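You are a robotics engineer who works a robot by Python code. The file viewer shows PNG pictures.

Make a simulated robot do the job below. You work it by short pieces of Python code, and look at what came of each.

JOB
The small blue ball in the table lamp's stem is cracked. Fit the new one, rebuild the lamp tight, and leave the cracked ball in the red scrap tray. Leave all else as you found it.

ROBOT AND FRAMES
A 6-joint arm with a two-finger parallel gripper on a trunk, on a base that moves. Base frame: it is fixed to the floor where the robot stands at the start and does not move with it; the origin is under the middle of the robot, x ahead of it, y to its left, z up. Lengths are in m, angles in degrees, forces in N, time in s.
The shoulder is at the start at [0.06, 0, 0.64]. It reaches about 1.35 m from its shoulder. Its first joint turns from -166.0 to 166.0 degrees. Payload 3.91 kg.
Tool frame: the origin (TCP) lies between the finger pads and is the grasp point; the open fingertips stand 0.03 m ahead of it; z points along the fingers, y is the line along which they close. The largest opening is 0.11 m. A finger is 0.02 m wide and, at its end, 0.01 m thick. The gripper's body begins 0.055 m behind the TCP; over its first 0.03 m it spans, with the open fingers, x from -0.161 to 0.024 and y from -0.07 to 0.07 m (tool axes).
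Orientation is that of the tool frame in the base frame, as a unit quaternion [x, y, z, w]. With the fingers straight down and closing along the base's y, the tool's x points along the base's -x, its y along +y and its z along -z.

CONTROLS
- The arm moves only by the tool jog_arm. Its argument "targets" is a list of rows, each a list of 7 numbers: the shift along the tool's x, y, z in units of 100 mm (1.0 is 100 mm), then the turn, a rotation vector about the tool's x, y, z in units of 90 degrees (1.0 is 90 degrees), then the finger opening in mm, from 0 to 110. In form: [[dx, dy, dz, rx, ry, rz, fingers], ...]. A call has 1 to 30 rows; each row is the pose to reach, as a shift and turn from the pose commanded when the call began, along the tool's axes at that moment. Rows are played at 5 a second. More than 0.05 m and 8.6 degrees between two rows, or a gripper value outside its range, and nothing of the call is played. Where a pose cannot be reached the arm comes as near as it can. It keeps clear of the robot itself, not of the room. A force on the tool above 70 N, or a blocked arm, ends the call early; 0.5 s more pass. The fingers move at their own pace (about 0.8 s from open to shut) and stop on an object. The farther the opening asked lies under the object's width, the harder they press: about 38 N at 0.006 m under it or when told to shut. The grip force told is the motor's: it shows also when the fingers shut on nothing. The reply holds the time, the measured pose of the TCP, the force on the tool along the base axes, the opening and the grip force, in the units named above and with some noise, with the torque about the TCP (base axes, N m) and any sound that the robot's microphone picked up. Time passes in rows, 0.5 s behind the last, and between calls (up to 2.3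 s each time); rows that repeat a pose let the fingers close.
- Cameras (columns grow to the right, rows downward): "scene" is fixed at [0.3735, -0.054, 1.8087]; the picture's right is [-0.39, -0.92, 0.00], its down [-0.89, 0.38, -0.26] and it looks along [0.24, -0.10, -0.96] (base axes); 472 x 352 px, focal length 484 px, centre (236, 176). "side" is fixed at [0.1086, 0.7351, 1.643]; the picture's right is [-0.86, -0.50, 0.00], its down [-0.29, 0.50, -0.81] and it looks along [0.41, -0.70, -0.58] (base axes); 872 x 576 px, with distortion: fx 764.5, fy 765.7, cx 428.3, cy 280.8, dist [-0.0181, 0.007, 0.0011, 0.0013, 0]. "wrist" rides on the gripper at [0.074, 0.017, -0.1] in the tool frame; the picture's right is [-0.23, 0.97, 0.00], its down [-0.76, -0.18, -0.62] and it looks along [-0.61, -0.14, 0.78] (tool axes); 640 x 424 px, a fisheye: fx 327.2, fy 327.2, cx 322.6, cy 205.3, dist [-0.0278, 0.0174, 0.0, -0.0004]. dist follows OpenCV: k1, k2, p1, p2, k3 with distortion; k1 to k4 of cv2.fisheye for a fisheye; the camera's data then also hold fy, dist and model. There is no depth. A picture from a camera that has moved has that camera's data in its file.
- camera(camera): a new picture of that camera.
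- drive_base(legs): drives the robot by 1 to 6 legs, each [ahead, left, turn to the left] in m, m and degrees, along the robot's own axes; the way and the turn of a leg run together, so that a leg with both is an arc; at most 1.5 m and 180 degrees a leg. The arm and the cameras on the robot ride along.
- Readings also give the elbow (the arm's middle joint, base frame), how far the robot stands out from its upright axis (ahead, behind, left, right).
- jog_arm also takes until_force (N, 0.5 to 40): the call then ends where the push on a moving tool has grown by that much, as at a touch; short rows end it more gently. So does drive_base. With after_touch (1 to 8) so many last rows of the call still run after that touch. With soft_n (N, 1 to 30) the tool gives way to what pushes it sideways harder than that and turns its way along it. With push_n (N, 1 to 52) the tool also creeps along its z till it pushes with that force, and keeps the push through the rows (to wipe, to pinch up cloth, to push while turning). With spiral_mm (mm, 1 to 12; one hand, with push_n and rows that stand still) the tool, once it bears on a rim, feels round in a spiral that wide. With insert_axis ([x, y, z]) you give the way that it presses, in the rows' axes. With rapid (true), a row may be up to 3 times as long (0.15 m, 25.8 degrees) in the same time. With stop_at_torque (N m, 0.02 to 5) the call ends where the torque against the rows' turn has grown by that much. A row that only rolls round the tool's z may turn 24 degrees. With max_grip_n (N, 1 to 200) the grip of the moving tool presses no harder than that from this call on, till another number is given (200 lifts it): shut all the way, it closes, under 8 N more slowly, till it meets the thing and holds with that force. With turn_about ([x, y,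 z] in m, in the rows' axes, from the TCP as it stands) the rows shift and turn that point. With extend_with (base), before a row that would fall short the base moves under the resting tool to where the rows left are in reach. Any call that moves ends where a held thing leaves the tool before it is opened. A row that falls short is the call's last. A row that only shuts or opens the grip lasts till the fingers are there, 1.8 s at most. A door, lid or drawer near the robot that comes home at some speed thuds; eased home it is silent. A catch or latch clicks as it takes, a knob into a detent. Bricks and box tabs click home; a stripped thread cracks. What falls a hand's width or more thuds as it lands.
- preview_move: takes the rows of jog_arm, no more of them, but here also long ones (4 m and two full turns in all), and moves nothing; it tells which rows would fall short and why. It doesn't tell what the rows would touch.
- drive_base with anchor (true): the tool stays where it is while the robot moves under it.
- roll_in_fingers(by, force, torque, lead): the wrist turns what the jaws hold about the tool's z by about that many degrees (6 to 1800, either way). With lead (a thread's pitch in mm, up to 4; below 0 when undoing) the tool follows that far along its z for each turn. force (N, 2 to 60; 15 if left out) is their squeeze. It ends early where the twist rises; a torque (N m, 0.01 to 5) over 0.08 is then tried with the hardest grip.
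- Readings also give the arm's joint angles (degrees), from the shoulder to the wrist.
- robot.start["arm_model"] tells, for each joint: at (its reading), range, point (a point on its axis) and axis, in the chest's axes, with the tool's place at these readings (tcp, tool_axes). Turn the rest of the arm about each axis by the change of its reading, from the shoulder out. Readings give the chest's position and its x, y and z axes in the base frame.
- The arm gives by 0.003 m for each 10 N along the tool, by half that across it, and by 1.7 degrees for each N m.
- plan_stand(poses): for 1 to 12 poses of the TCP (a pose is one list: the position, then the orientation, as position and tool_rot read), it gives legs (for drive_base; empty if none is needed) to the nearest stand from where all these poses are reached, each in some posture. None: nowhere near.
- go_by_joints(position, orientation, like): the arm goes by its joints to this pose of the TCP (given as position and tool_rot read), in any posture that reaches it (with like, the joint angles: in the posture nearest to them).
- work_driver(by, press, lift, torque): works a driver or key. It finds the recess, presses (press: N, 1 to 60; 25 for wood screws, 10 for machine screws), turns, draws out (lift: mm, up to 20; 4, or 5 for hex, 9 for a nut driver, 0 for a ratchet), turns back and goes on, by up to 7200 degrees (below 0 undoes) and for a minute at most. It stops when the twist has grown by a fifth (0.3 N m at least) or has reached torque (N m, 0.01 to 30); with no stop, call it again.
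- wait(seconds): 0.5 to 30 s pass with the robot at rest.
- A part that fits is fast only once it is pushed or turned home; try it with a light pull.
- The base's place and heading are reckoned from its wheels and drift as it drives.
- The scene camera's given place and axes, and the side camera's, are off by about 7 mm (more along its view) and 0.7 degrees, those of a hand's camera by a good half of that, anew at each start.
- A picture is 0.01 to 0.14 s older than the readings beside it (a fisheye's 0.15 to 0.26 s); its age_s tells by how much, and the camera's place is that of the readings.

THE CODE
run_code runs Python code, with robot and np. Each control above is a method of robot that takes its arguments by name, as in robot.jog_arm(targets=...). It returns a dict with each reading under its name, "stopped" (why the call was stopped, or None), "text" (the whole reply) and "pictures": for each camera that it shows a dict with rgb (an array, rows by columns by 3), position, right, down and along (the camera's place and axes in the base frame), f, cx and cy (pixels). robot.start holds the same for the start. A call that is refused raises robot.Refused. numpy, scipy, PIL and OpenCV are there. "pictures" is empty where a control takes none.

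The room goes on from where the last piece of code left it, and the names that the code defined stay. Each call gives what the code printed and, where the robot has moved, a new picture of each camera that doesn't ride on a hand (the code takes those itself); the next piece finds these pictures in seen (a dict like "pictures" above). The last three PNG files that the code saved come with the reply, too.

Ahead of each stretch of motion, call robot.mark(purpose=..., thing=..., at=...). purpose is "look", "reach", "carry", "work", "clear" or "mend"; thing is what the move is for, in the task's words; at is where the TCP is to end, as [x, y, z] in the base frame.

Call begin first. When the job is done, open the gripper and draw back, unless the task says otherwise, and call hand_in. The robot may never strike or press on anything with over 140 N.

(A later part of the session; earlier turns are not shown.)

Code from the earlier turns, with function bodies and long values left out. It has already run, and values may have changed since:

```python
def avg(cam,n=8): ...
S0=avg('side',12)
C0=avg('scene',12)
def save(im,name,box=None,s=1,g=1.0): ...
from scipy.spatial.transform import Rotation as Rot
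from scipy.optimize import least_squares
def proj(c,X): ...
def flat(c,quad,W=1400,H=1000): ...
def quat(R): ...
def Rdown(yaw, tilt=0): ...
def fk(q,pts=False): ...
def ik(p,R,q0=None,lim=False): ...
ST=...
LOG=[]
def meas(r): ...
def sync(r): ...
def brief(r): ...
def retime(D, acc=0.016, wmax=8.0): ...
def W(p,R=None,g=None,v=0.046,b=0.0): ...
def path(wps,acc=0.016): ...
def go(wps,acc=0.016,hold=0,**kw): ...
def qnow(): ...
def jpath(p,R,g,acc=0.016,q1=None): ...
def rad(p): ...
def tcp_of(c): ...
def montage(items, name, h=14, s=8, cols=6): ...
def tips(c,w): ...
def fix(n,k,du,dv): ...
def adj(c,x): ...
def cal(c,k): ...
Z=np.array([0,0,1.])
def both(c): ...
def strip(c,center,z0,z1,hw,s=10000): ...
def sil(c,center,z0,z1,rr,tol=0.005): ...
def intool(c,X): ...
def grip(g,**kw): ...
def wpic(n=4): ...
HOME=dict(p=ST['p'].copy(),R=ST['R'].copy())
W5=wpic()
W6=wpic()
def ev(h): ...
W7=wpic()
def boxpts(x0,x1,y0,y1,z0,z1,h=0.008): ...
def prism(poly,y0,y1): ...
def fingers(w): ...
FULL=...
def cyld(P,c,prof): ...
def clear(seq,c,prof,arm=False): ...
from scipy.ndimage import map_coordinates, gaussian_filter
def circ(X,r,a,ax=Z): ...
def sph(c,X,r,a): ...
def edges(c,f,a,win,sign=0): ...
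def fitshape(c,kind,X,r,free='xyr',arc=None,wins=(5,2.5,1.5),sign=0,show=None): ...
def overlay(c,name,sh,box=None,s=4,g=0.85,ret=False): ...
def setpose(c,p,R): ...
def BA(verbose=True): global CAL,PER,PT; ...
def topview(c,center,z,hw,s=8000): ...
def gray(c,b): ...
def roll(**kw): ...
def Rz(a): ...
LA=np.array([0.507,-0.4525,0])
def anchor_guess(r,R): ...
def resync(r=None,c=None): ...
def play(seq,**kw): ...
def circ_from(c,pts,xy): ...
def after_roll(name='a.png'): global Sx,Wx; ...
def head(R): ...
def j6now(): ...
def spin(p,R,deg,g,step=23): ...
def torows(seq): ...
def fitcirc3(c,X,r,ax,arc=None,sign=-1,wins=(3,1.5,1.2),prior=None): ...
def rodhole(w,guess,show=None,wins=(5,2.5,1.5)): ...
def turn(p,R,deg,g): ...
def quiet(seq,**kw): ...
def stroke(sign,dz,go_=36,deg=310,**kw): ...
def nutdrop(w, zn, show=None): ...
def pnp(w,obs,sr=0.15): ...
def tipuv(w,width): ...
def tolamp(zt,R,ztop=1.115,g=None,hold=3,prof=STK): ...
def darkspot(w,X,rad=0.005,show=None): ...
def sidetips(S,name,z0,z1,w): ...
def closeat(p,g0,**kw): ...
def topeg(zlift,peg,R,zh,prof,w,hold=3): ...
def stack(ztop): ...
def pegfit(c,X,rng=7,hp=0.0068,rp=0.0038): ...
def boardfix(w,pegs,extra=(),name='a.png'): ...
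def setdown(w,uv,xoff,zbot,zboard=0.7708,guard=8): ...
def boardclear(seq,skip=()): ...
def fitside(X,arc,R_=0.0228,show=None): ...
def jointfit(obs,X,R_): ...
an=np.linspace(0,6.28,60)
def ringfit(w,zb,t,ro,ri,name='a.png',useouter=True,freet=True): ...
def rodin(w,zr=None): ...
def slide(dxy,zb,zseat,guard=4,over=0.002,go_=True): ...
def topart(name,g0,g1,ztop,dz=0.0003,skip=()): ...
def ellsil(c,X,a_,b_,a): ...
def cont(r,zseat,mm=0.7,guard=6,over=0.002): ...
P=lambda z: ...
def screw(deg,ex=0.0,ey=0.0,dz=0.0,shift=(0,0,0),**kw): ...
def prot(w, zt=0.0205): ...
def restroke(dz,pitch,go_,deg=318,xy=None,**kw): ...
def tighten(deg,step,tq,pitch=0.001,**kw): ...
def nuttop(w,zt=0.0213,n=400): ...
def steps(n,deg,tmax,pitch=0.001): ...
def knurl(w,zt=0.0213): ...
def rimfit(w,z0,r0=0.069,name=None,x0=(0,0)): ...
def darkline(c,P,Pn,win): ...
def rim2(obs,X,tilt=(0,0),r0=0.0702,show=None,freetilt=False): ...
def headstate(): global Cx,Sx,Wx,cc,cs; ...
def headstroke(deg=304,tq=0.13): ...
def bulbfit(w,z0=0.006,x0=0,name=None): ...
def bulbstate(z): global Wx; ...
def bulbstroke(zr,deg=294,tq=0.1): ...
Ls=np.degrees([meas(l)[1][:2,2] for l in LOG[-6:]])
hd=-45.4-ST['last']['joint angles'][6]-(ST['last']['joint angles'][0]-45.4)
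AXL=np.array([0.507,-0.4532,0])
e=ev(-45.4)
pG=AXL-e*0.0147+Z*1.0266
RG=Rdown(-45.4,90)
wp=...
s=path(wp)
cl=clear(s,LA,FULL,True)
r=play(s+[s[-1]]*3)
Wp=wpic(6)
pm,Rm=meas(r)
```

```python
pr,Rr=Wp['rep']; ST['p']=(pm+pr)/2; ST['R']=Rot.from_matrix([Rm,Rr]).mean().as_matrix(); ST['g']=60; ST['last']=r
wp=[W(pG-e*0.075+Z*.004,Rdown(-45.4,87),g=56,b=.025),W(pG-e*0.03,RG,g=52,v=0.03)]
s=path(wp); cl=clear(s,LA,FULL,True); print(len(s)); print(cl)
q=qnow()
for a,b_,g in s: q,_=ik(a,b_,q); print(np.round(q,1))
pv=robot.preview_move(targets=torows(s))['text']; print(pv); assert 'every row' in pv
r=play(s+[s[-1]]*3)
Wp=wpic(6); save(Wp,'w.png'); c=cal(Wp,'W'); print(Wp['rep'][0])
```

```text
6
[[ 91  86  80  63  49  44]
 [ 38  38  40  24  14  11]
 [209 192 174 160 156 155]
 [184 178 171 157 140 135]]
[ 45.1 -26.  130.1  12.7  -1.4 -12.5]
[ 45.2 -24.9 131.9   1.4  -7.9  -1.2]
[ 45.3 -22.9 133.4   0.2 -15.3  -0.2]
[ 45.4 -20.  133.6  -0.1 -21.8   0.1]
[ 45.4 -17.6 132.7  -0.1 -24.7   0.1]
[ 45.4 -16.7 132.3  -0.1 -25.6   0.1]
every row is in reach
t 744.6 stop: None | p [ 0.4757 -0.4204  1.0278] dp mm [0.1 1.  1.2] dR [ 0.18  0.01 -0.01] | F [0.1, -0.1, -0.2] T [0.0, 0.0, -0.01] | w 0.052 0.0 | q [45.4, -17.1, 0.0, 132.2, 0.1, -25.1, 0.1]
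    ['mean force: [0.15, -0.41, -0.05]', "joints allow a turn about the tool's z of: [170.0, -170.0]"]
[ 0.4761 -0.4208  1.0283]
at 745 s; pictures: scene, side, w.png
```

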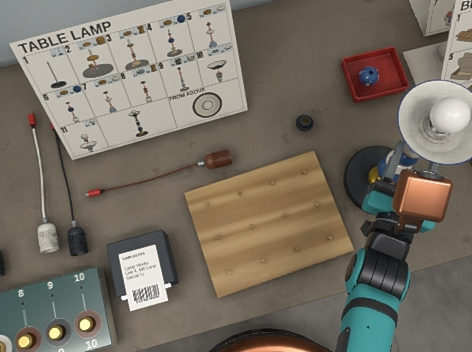

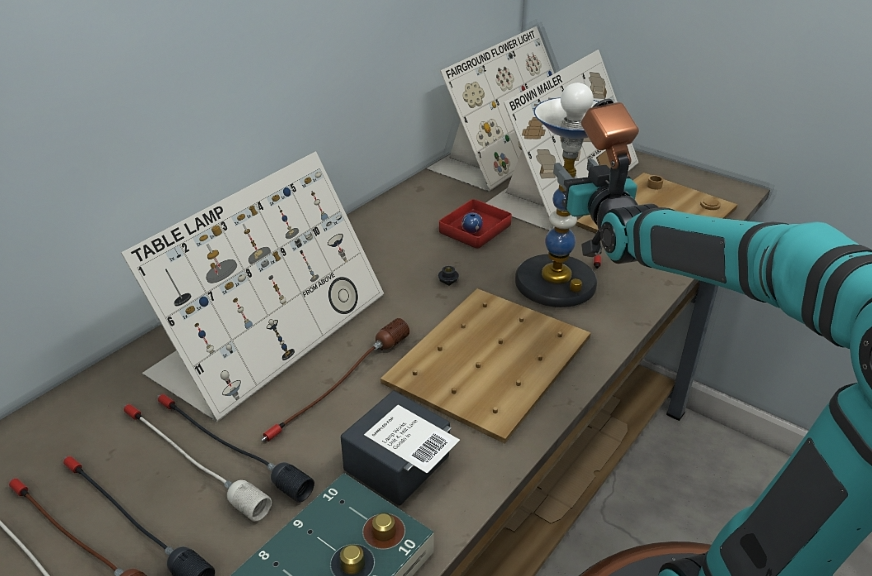

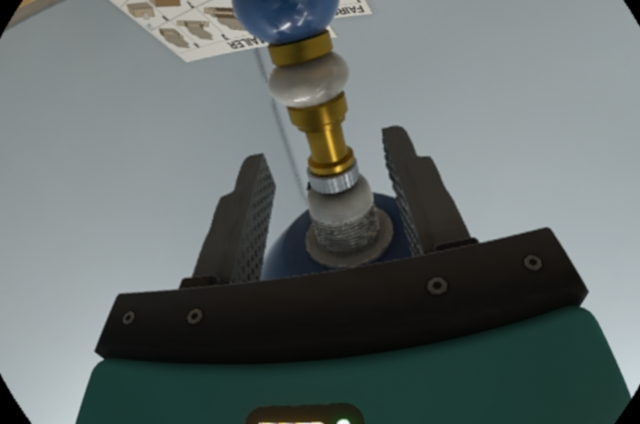

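```python
def beadfit(w,x0,name=None):
    c=cal(w,'W'); p,R=tcp_of(w); X=p+R@np.array(x0); a=np.radians(np.r_[np.arange(-38,40,3),np.arange(142,220,3)]); 
    F=lambda X,a: ellsil(c,X,0.0188,0.0127,a)
    for win in(8,4,2,1.5):
        E,nn,g=edges(c,lambda a:F(X,a),a,win,0); s_=least_squares(lambda x:((proj(c,F(x,a))-E)*nn).sum(1),X,loss='cauchy',f_scale=0.3,x_scale=0.001); X=s_.x
    print('bead in tool',np.round(intool(w,X)*1000,2),np.median(abs(s_.fun)).round(2),'neck y',np.round(intool(w,sil(c,X,X[2]+0.026,X[2]+0.036,0.0087,0.003)[0]+Z*X[2])*1000,2))
    if name: overlay(c,name,[(proj(c,F(X,an)),E)],s=7)
    return intool(w,X)
b5=beadfit(W5,[0.033,0,0.013]); b6=beadfit(W6,[0.035,0,0.013],'b.png'); b7=beadfit(W7,[0.033,0,0.014]); bn=beadfit(Wp,[0.036,0,0.045],'a.png')
```

```text
bead in tool [31.46 -0.75 18.95] 0.13 neck y [31.46 -0.6  18.97]
bead in tool [34.75  0.15 16.23] 0.33 neck y [34.75  1.39 16.39]
bead in tool [33.27 -0.52 18.71] 0.2 neck y [33.27 -0.07 18.77]
bead in tool [34.18 -0.22 50.26] 0.15 neck y [34.18  0.27 50.31]
at 745 s; pictures: b.png, a.png
```

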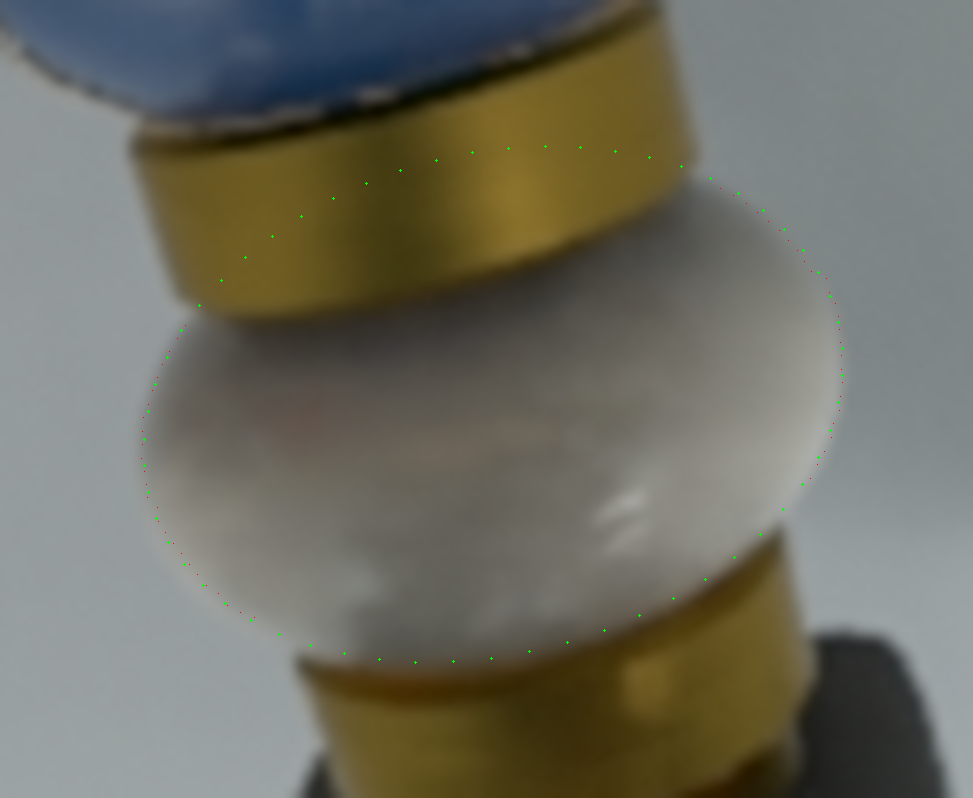

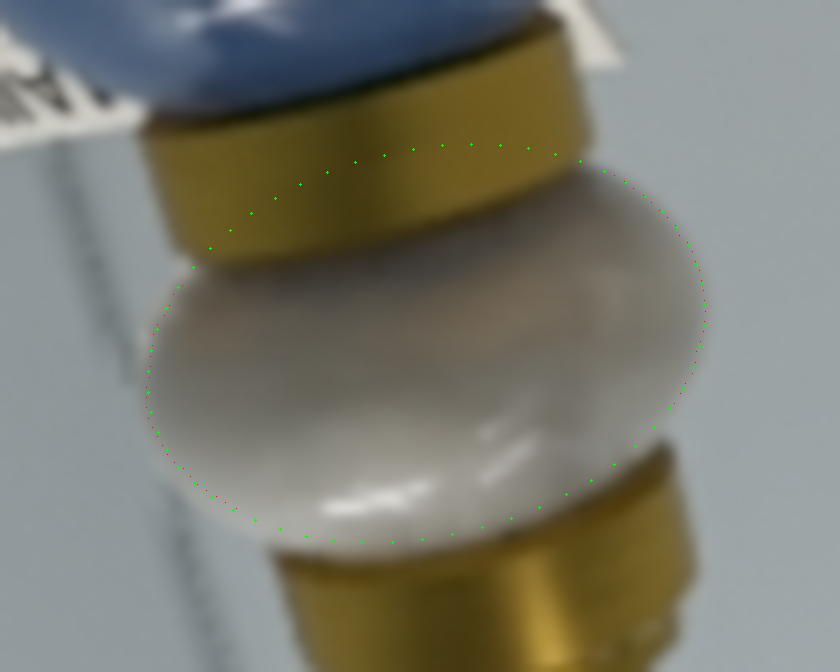

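```python
p=ST['p']+ST['R']@np.array([0.0005,0,0.0312])
s=path([W(p,v=0.02,g=44)]); r=play(s+[(p,ST['R'],0)],max_grip_n=200)
Wp=wpic(6); bn=beadfit(Wp,[0.034,0,0.018]); save(np.hstack([w['rgb'][60:260,240:410] for w in(W6,W7,Wp)]),'a.png',None,3)
PG_=ST['p'].copy()
AXH=np.array([0.9155,-0.3725,0]); hH=-23.5; pHm=AXH-ev(hH)*0.0145+Z*PG_[2]; print(pHm,HOME['p'])
wp=[W(PG_+Z*0.02,v=0.01,b=0.008),W(PG_+Z*0.058,v=0.02,b=0.025),W([0.68,-0.435,PG_[2]+0.058],Rdown(-35,90),v=0.035,b=0.08),W(pHm+Z*0.058,Rdown(hH,90),v=0.035,b=0.025),W(pHm+Z*0.014,v=0.015)]
s=path(wp,0.006); print(len(s)); print(np.round([np.r_[a+b_[:,2]*0.0145,head(b_)] for a,b_,g in s],3))
print(robot.preview_move(targets=torows(s[:30]))['text'])
```

```text
t 746.1 stop: None | p [ 0.4971 -0.4443  1.0278] dp mm [-0.4 -0.7  1.7] dR [ 0.32  0.13 -0.29] | F [-0.4, 0.0, 0.0] T [0.0, 0.01, 0.0] | w 0.0222 38.4 | q [45.5, -13.8, 0.0, 129.7, 0.0, -25.7, 0.1]
    ["joints allow a turn about the tool's z of: [170.0, -170.0]"]
bead in tool [33.78 -0.11 16.76] 0.12 neck y [33.78 -0.46 16.72]
[ 0.9022 -0.3667  1.0261] [ 0.9053 -0.3671  1.0249]
26
[[  0.508  -0.454   1.029 -45.   ]
 [  0.508  -0.454   1.037 -45.   ]
 [  0.508  -0.454   1.047 -45.   ]
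 [  0.508  -0.454   1.06  -41.987]
 [  0.511  -0.454   1.074 -45.   ]
 [  0.523  -0.453   1.083 -49.399]
 [  0.538  -0.452   1.084 -37.875]
 [  0.557  -0.451   1.084 -45.   ]
 [  0.583  -0.45    1.084 -32.005]
 [  0.612  -0.448   1.084 -32.005]
 [  0.639  -0.446   1.084 -71.565]
 [  0.666  -0.443   1.084 -56.31 ]
 [  0.692  -0.438   1.084 -26.565]
 [  0.718  -0.433   1.084 -38.66 ]
 [  0.744  -0.426   1.084 -18.435]
 [  0.77   -0.419   1.084 -56.31 ]
 [  0.798  -0.41    1.084 -21.801]
 [  0.83   -0.4     1.084 -18.435]
 [  0.858  -0.391   1.084 -26.565]
 [  0.879  -0.384   1.084 -18.435]
 [  0.896  -0.379   1.084 -21.801]
 [  0.909  -0.375   1.079 -11.31 ]
 [  0.915  -0.373   1.066 -18.435]
 [  0.916  -0.372   1.052 -33.69 ]
 [  0.916  -0.372   1.043 -33.69 ]
 [  0.916  -0.372   1.04  -33.69 ]]
every row is in reach
at 746 s; pictures: scene, side, a.png
```

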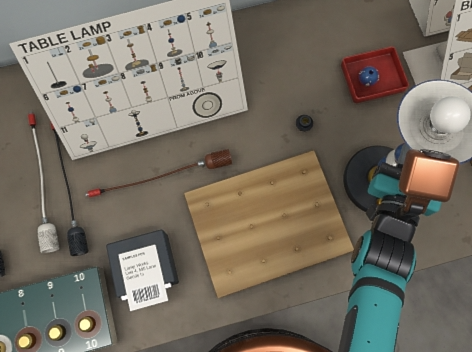

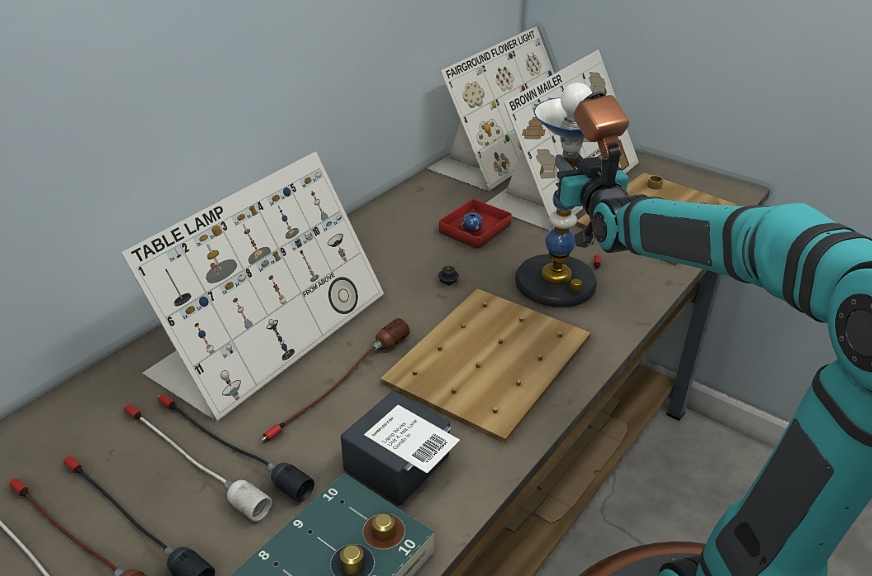

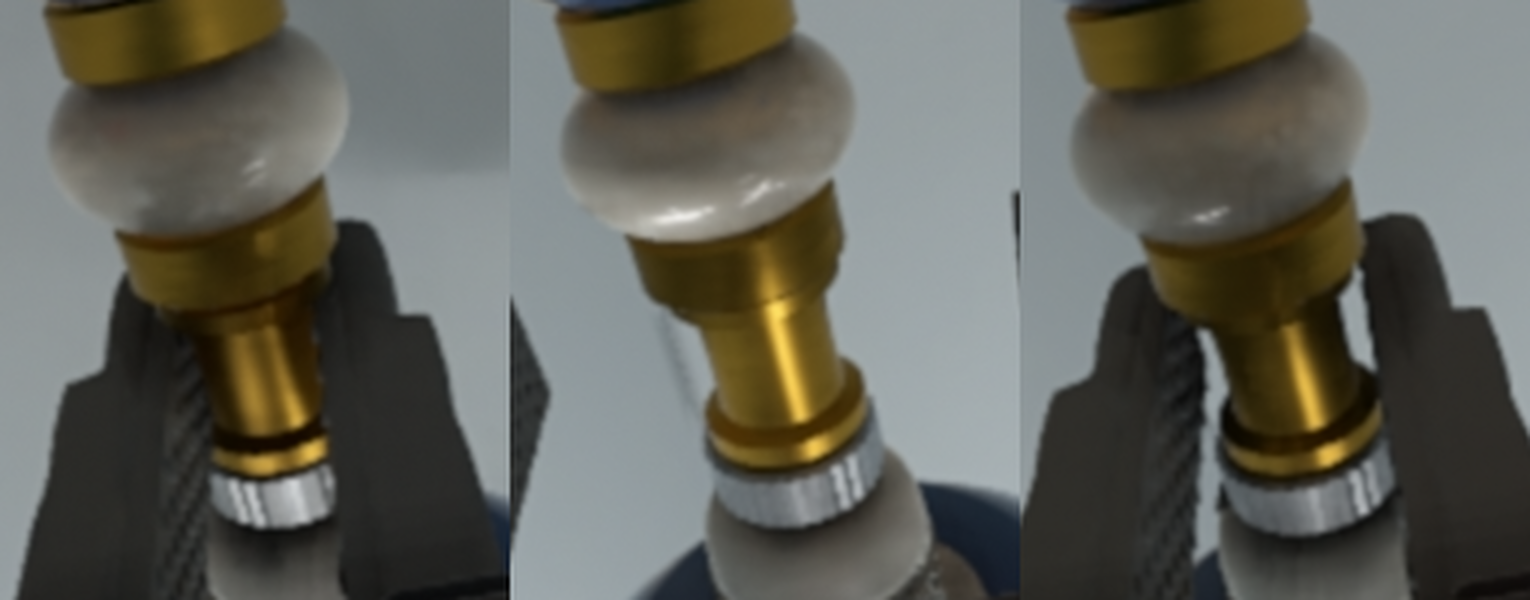

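```python
robot.mark(purpose='carry',thing='table lamp',at=[float(x) for x in pHm])
r=go([W(PG_+Z*0.016,v=0.006)],acc=0.003,hold=2)
Wp=wpic(6); bn=beadfit(Wp,[0.034,0,0.017]); save(np.hstack([w['rgb'][60:260,240:410] for w in(W6,Wp)]),'a.png',None,3)
```

```text
t 748.1 stop: None | p [ 0.4977 -0.4419  1.0414] dp mm [ 0.2  1.7 -0.7] dR [ 0.29  0.49 -0.08] | F [0.6, -0.5, -29.8] T [0.31, 0.27, 0.01] | w 0.0222 38.6 | q [45.4, -14.6, 0.0, 128.5, 0.2, -23.6, -0.2]
    ['mean force: [-0.07, -0.26, -29.74]', "joints allow a turn about the tool's z of: [170.0, -170.0]"]
bead in tool [37.19  0.12 16.56] 0.2 neck y [37.19  0.22 16.57]
at 748 s; pictures: scene, side, a.png
```

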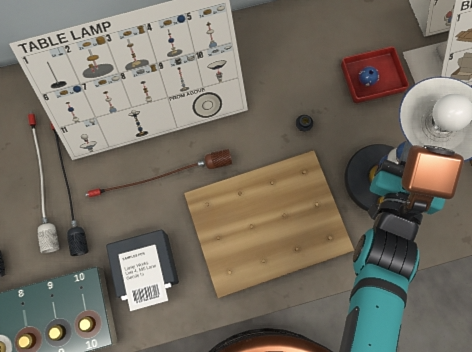

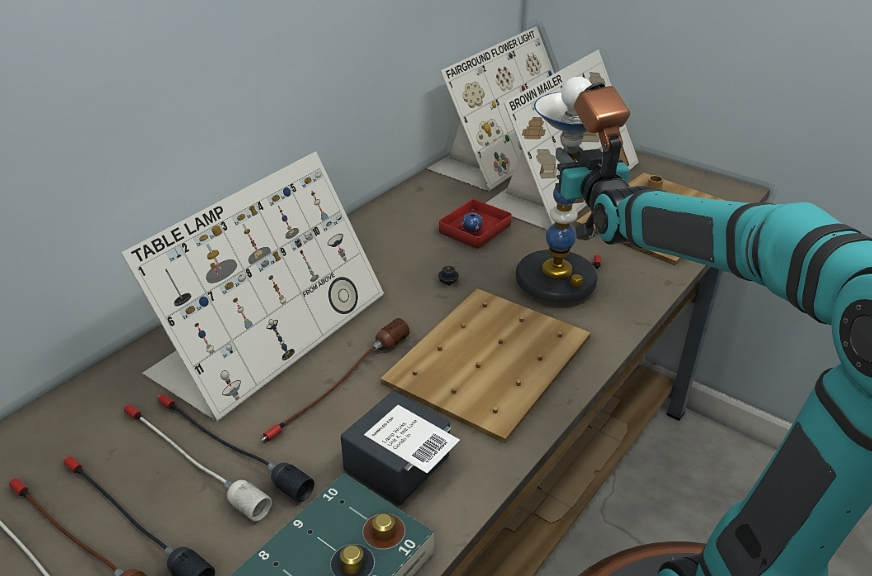

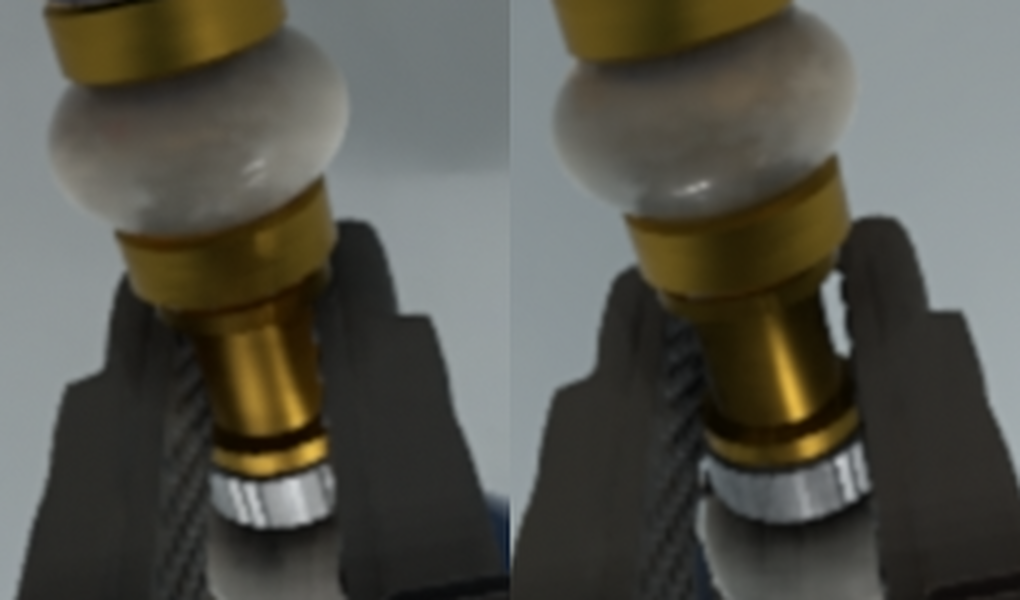

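```python
r=robot.wait(seconds=1.0); print(r['position'],r['force'],r['gripper_width'])
Wp2=wpic(6); bn=beadfit(Wp2,[0.037,0,0.017])
Sx=avg('side',10); save(Sx,'a.png',(500,60,660,320),4)
```

```text
[0.4979, -0.4424, 1.0412] [0.1, -0.1, -29.2] 0.0222
bead in tool [37.28  0.13 16.35] 0.19 neck y [37.28  0.28 16.37]
at 749 s; pictures: scene, side, a.png
```

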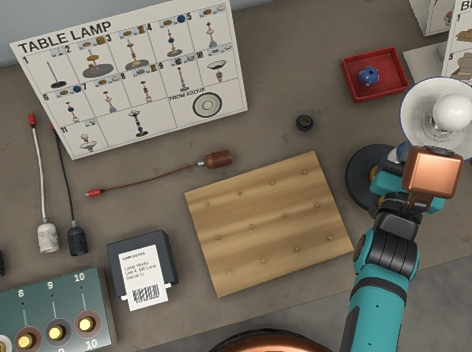

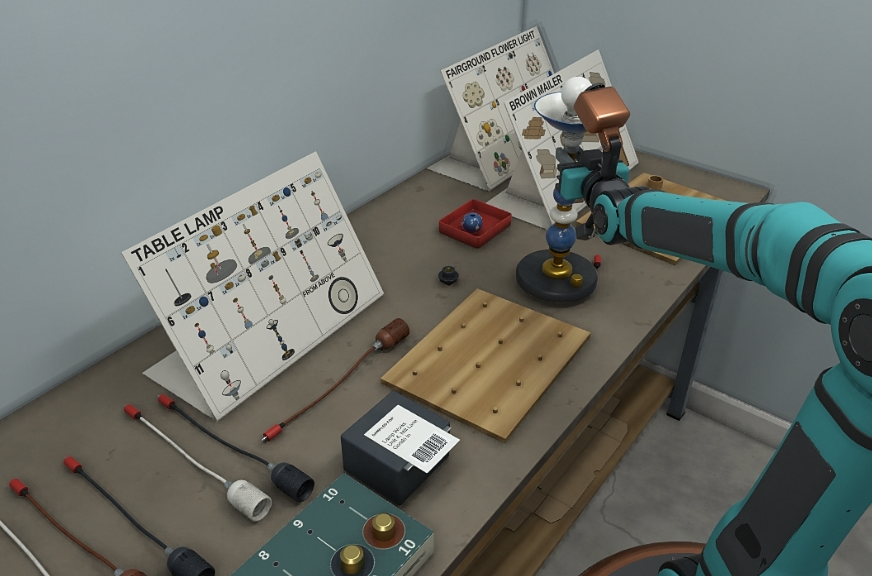

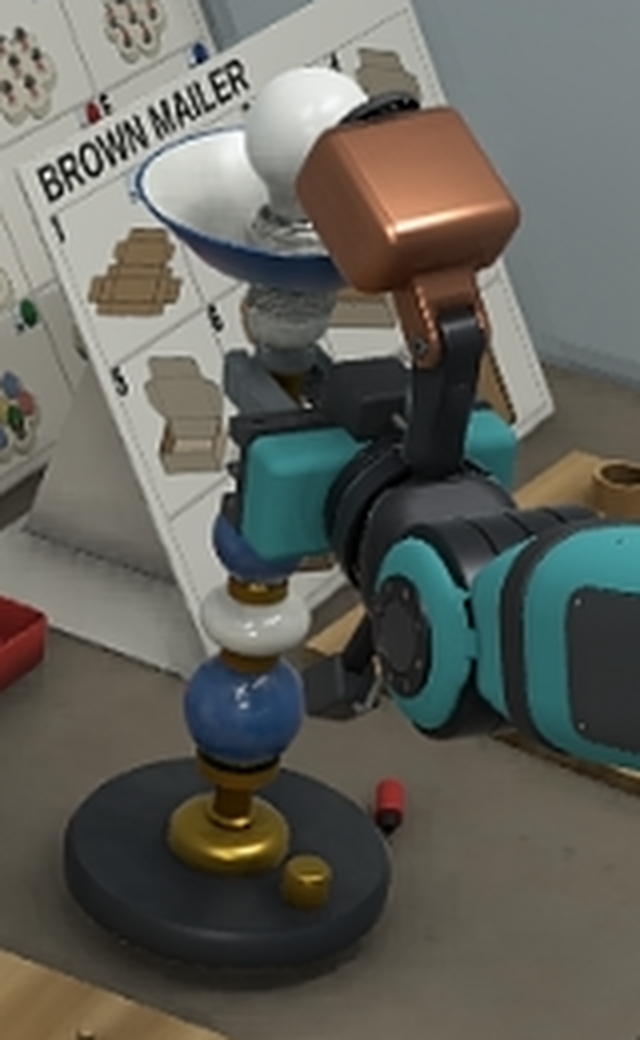

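```python
wp=[W(PG_+Z*0.06,v=0.02,b=0.02),W([0.68,-0.435,PG_[2]+0.06],Rdown(-35,90),v=0.033,b=0.08),W(pHm+Z*0.06,Rdown(hH,90),v=0.033,b=0.025),W(pHm+Z*0.017,v=0.015)]
s=path(wp,0.005); print(len(s)); pv=robot.preview_move(targets=torows(s))['text']; assert 'every row' in pv and len(s)<=28,pv
r=play(s+[s[-1]]*2)
Wp2=wpic(6); bn=beadfit(Wp2,[0.037,0,0.017])
Sx=avg('side',10); Cx=avg('scene',10)
save(np.hstack([S0['rgb'][40:290,290:440],Sx['rgb'][40:290,290:440]]),'a.png',None,4); save(np.hstack([C0['rgb'][0:110,220:350],Cx['rgb'][0:110,220:350]]),'b.png',None,5)
```

```text
27
t 755.8 stop: None | p [ 0.902  -0.366   1.0433] dp mm [-0.2  0.7  0.2] dR [ 0.13  0.22 -0.07] | F [-0.2, -0.7, -29.9] T [0.17, 0.4, 0.01] | w 0.0222 38.1 | q [23.6, 13.1, 0.0, 98.4, -0.1, -21.6, 0.1]
    ['mean force: [-0.06, -0.03, -30.17]', "joints allow a turn about the tool's z of: [170.0, -170.0]"]
bead in tool [37.85  0.59 14.29] 0.27 neck y [37.85  3.22 14.63]
at 756 s; pictures: scene, side, a.png, b.png
```

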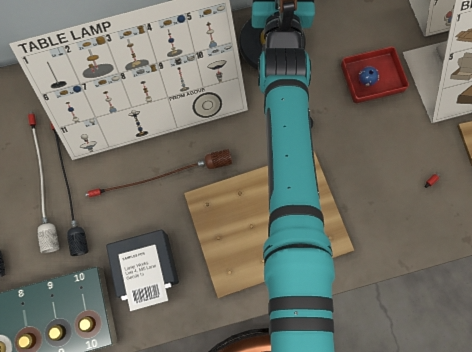

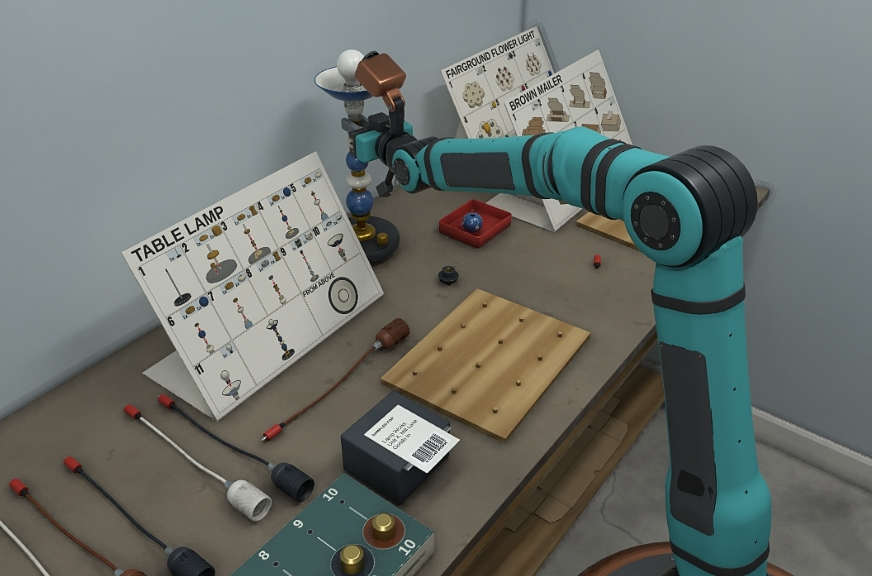

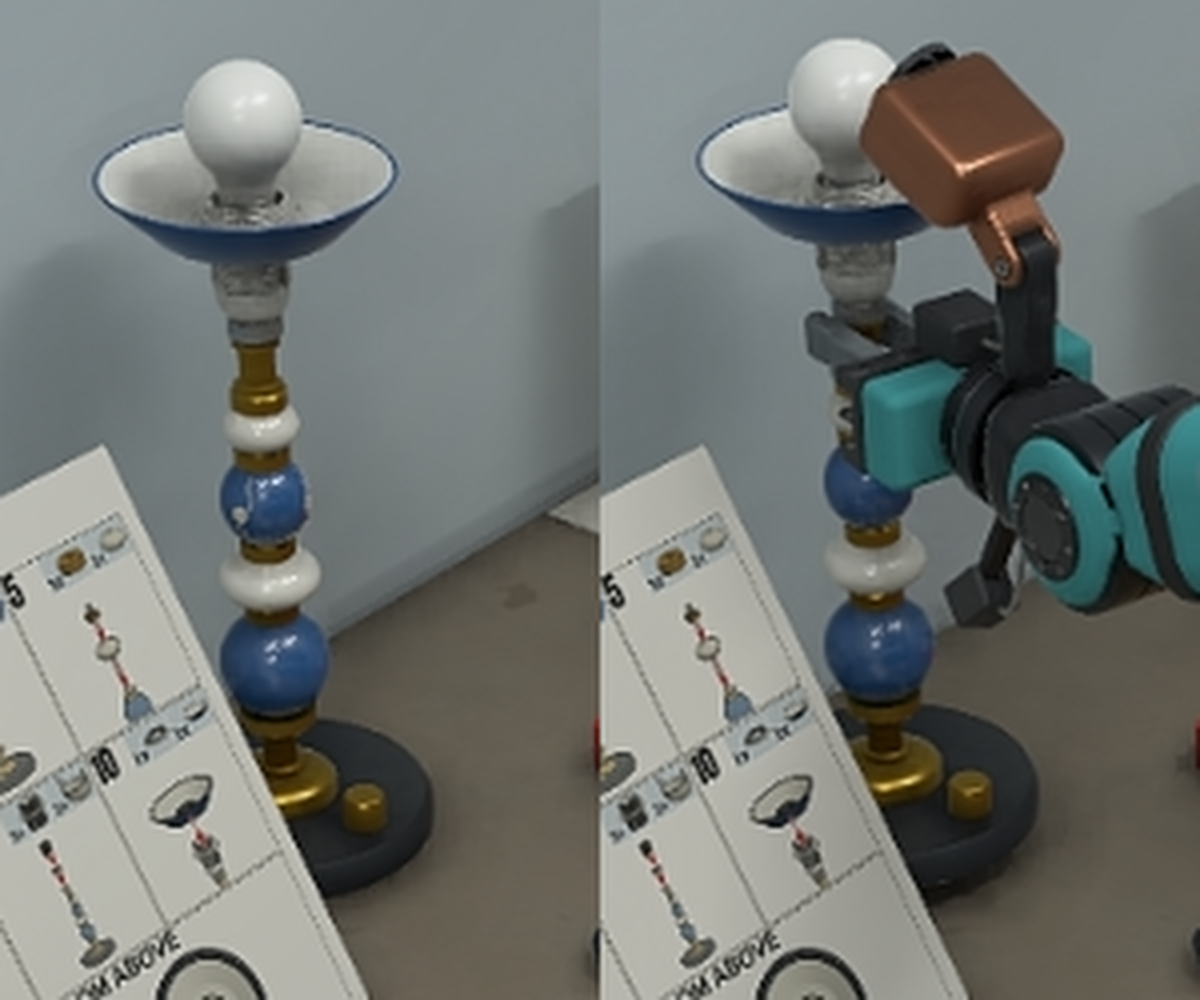

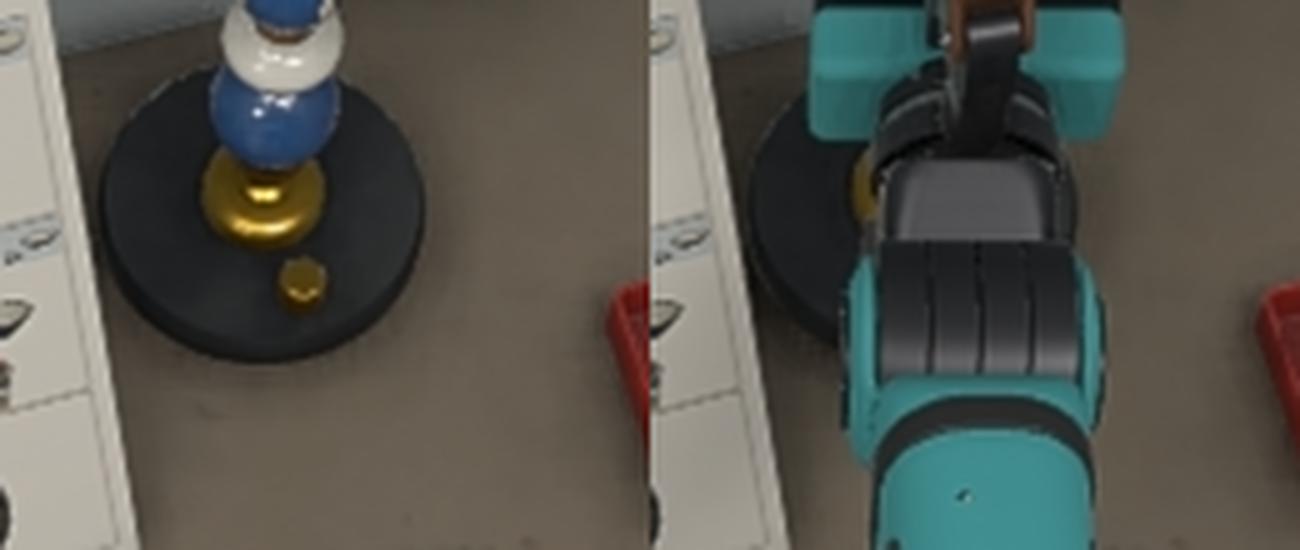

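```python
p=ST['p']+ev(hH)*0.0015
r=go([W([p[0],p[1],1.034],v=0.004),W([p[0],p[1],1.0275],v=0.002)],acc=0.003,hold=2)
```

```text
t 757.7 stop: None | p [ 0.9016 -0.3686  1.0304] dp mm [-2.  -1.3  2.9] dR [-0.03 -0.16 -0.17] | F [-1.9, -2.1, -18.1] T [0.11, 0.27, -0.02] | w 0.0222 37.0 | q [23.6, 13.8, 0.0, 99.1, -0.1, -23.3, 0.1]
    ['mean force: [-0.45, -1.57, -20.47]', "joints allow a turn about the tool's z of: [170.0, -170.0]"]
at 758 s; pictures: scene, side
```

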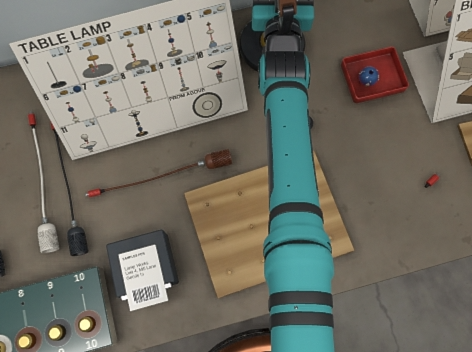

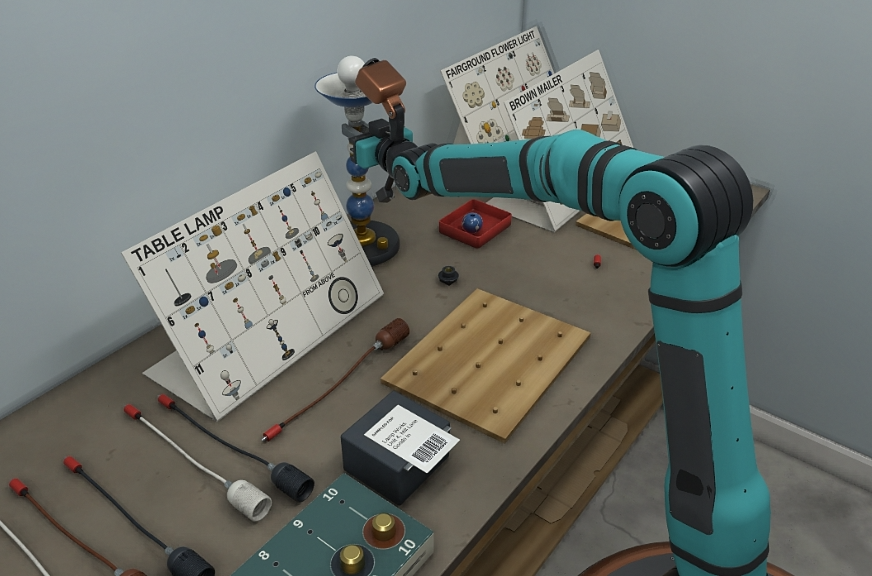

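```python
r=go([W(ST['p']-Z*0.003,v=0.0015)],acc=0.003,hold=2)
```

```text
t 758.8 stop: None | p [ 0.9017 -0.3686  1.0303] dp mm [-1.9 -1.3  5.8] dR [-0.07 -0.32 -0.17] | F [-1.5, -2.6, -12.4] T [0.07, 0.18, -0.05] | w 0.0222 37.8 | q [23.6, 13.9, 0.0, 99.1, 0.0, -23.5, 0.0]
    ['mean force: [-2.16, -2.57, -12.63]', "joints allow a turn about the tool's z of: [170.0, -170.0]"]
at 759 s; pictures: scene, side
```

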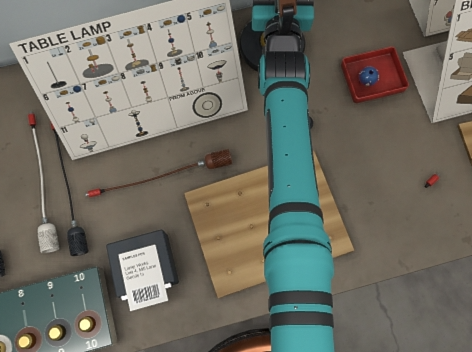

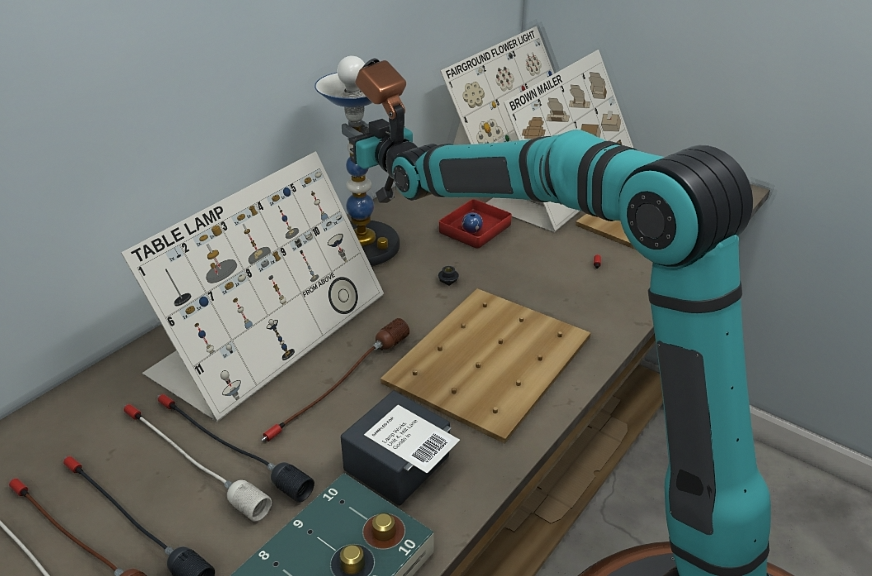

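```python
pE=np.array([0.66,-0.347,1.05])
robot.mark(purpose='clear',thing='table lamp',at=[float(x) for x in pE])
r=play([(ST['p'],ST['R'],60),(ST['p'],ST['R'],60)])
wp=[W(ST['p']-ev(hH)*0.075,g=60,v=0.03,b=0.03),W(pE,Rdown(-27.5,88),g=70)]
s=path(wp); print(len(s),clear(s,AXH,FULL,False)[:2]); pv=robot.preview_move(targets=torows(s))['text']; assert 'every row' in pv,pv
assert r['gripper_width']>0.055 and np.linalg.norm(r['force'])<3
r=play(s+[s[-1]]*2)
Sx=avg('side',16); Cx=avg('scene',16); Wx=wpic(8); save(Wx,'w.png')
save(np.hstack([S0['rgb'][40:290,290:440],Sx['rgb'][40:290,290:440]]),'a.png',None,4); save(np.hstack([C0['rgb'][0:130,220:430],Cx['rgb'][0:130,220:430]]),'b.png',None,3.5)
```

```text
t 761.8 stop: None | p [ 0.9024 -0.366   1.028 ] dp mm [-1.2  1.3  3.5] dR [ 0.16 -0.03 -0.17] | F [-0.1, 0.4, -0.1] T [0.0, 0.03, -0.02] | w 0.0603 0.0 | q [23.6, 14.0, 0.0, 99.0, 0.1, -23.2, 0.0]
    ['mean force: [-0.21, -0.2, -3.4]', "joints allow a turn about the tool's z of: [170.0, -170.0]"]
10 [[ 29  41  62  85 107 136 171 200 218 224]
 [ 12  14  27  46  57  73  98 125 143 149]]
t 764.3 stop: None | p [ 0.6587 -0.3481  1.0496] dp mm [-1.3 -1.1 -0.4] dR [ 0.06 -0.18  0.25] | F [0.1, -0.2, -0.1] T [-0.01, 0.02, -0.03] | w 0.0704 0.0 | q [31.4, -7.8, 0.0, 121.3, -11.2, -22.1, 10.5]
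    ['mean force: [-0.43, -0.03, 0.23]', "joints allow a turn about the tool's z of: [160.0, -180.0]"]
at 764 s; pictures: scene, side, w.png, a.png, b.png
```

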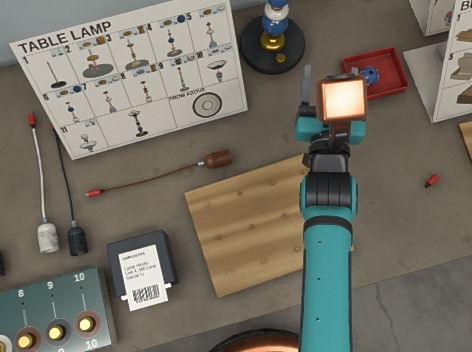

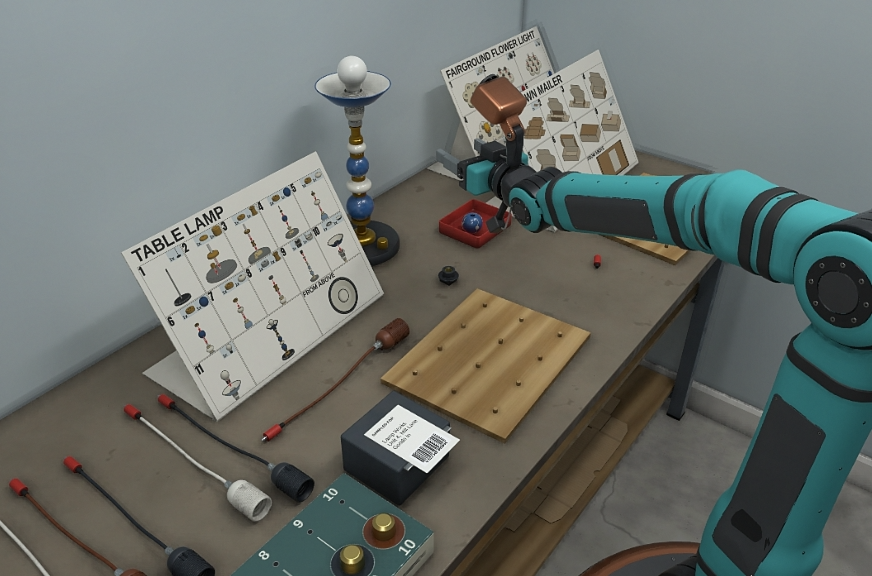

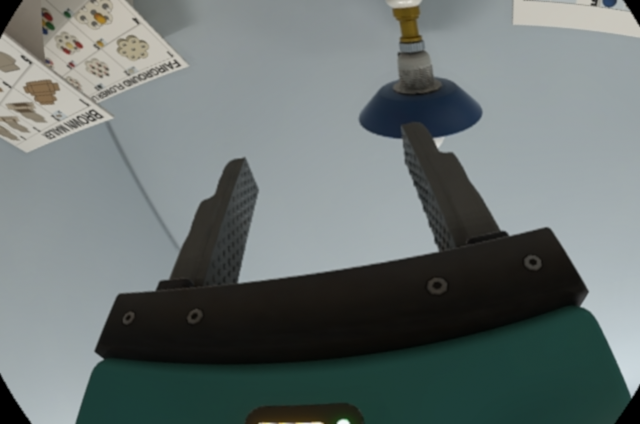

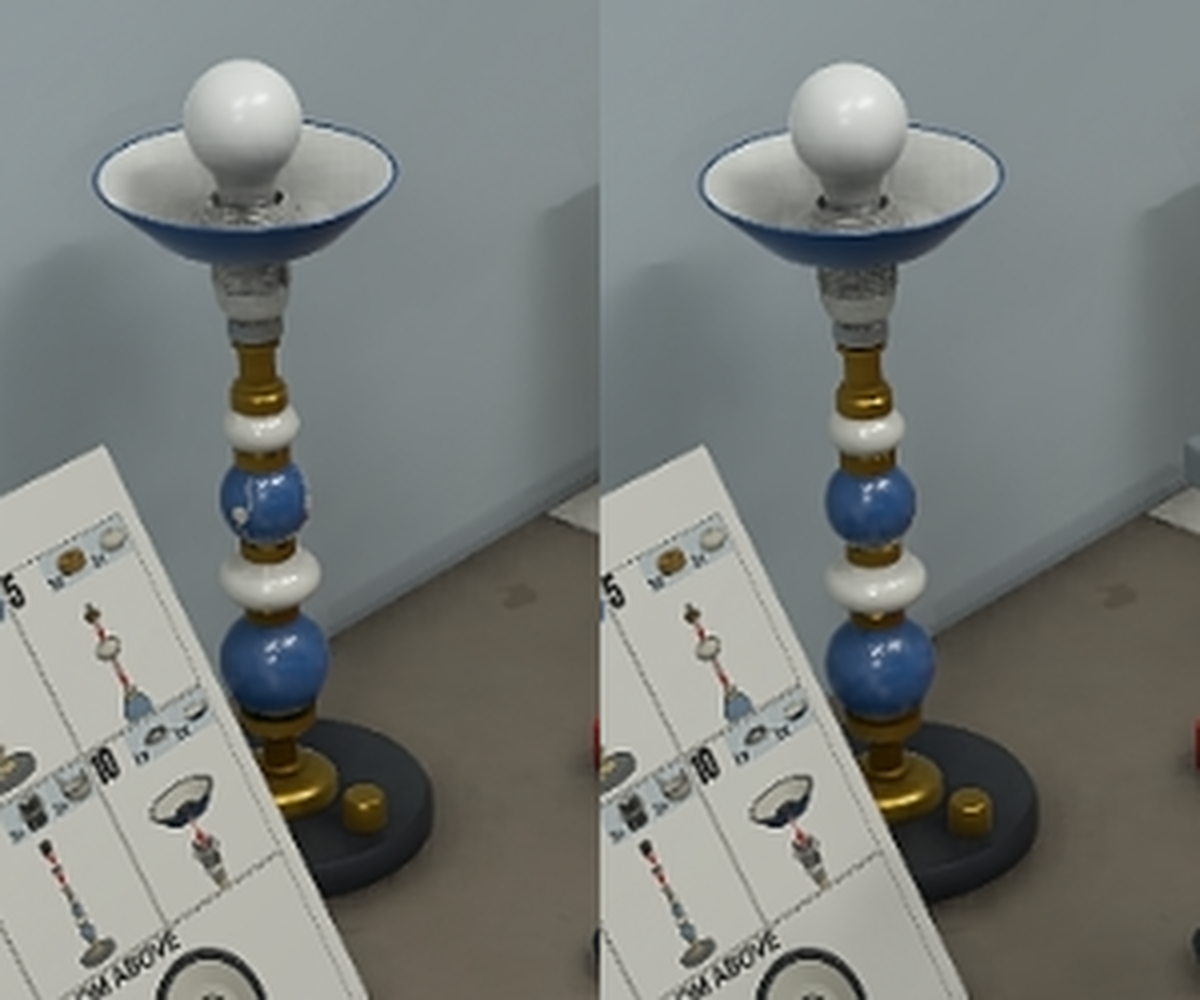

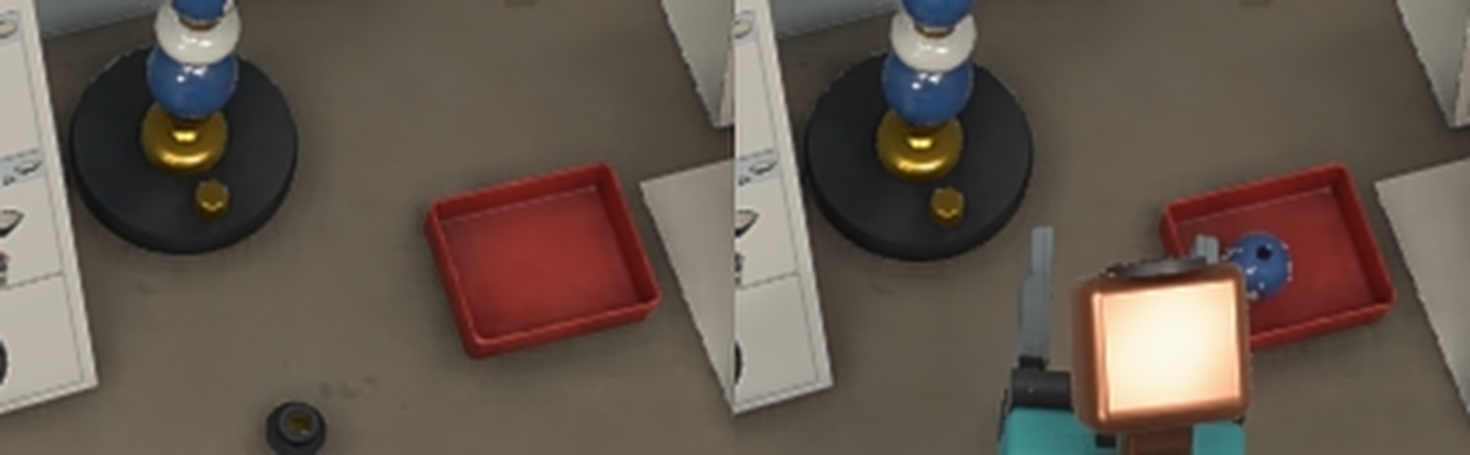

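```python
def dif(a,b):
    a=gaussian_filter(np.asarray(a['rgb'],float),(0.8,0.8,0)); b=gaussian_filter(np.asarray(b['rgb'],float),(0.8,0.8,0)); b=b*np.median(a/np.maximum(b,1),axis=(0,1))
    d=np.abs(a-b).max(2); o=b*0.45; o[...,0]+=np.clip((d-14)*8,0,255); return o
save(dif(S0,Sx),'a.png',None,1.5); save(dif(C0,Cx),'b.png',None,2.5)
print([ (l['t'],x) for l in LOG for x in l['text'].split('\n') if any(k in x.lower() for k in('sound','heard','thud','crack','click'))])
print(max(np.linalg.norm(l['force']) for l in LOG))
```

```text
[]
29.90886156308862
at 764 s; pictures: a.png, b.png
```

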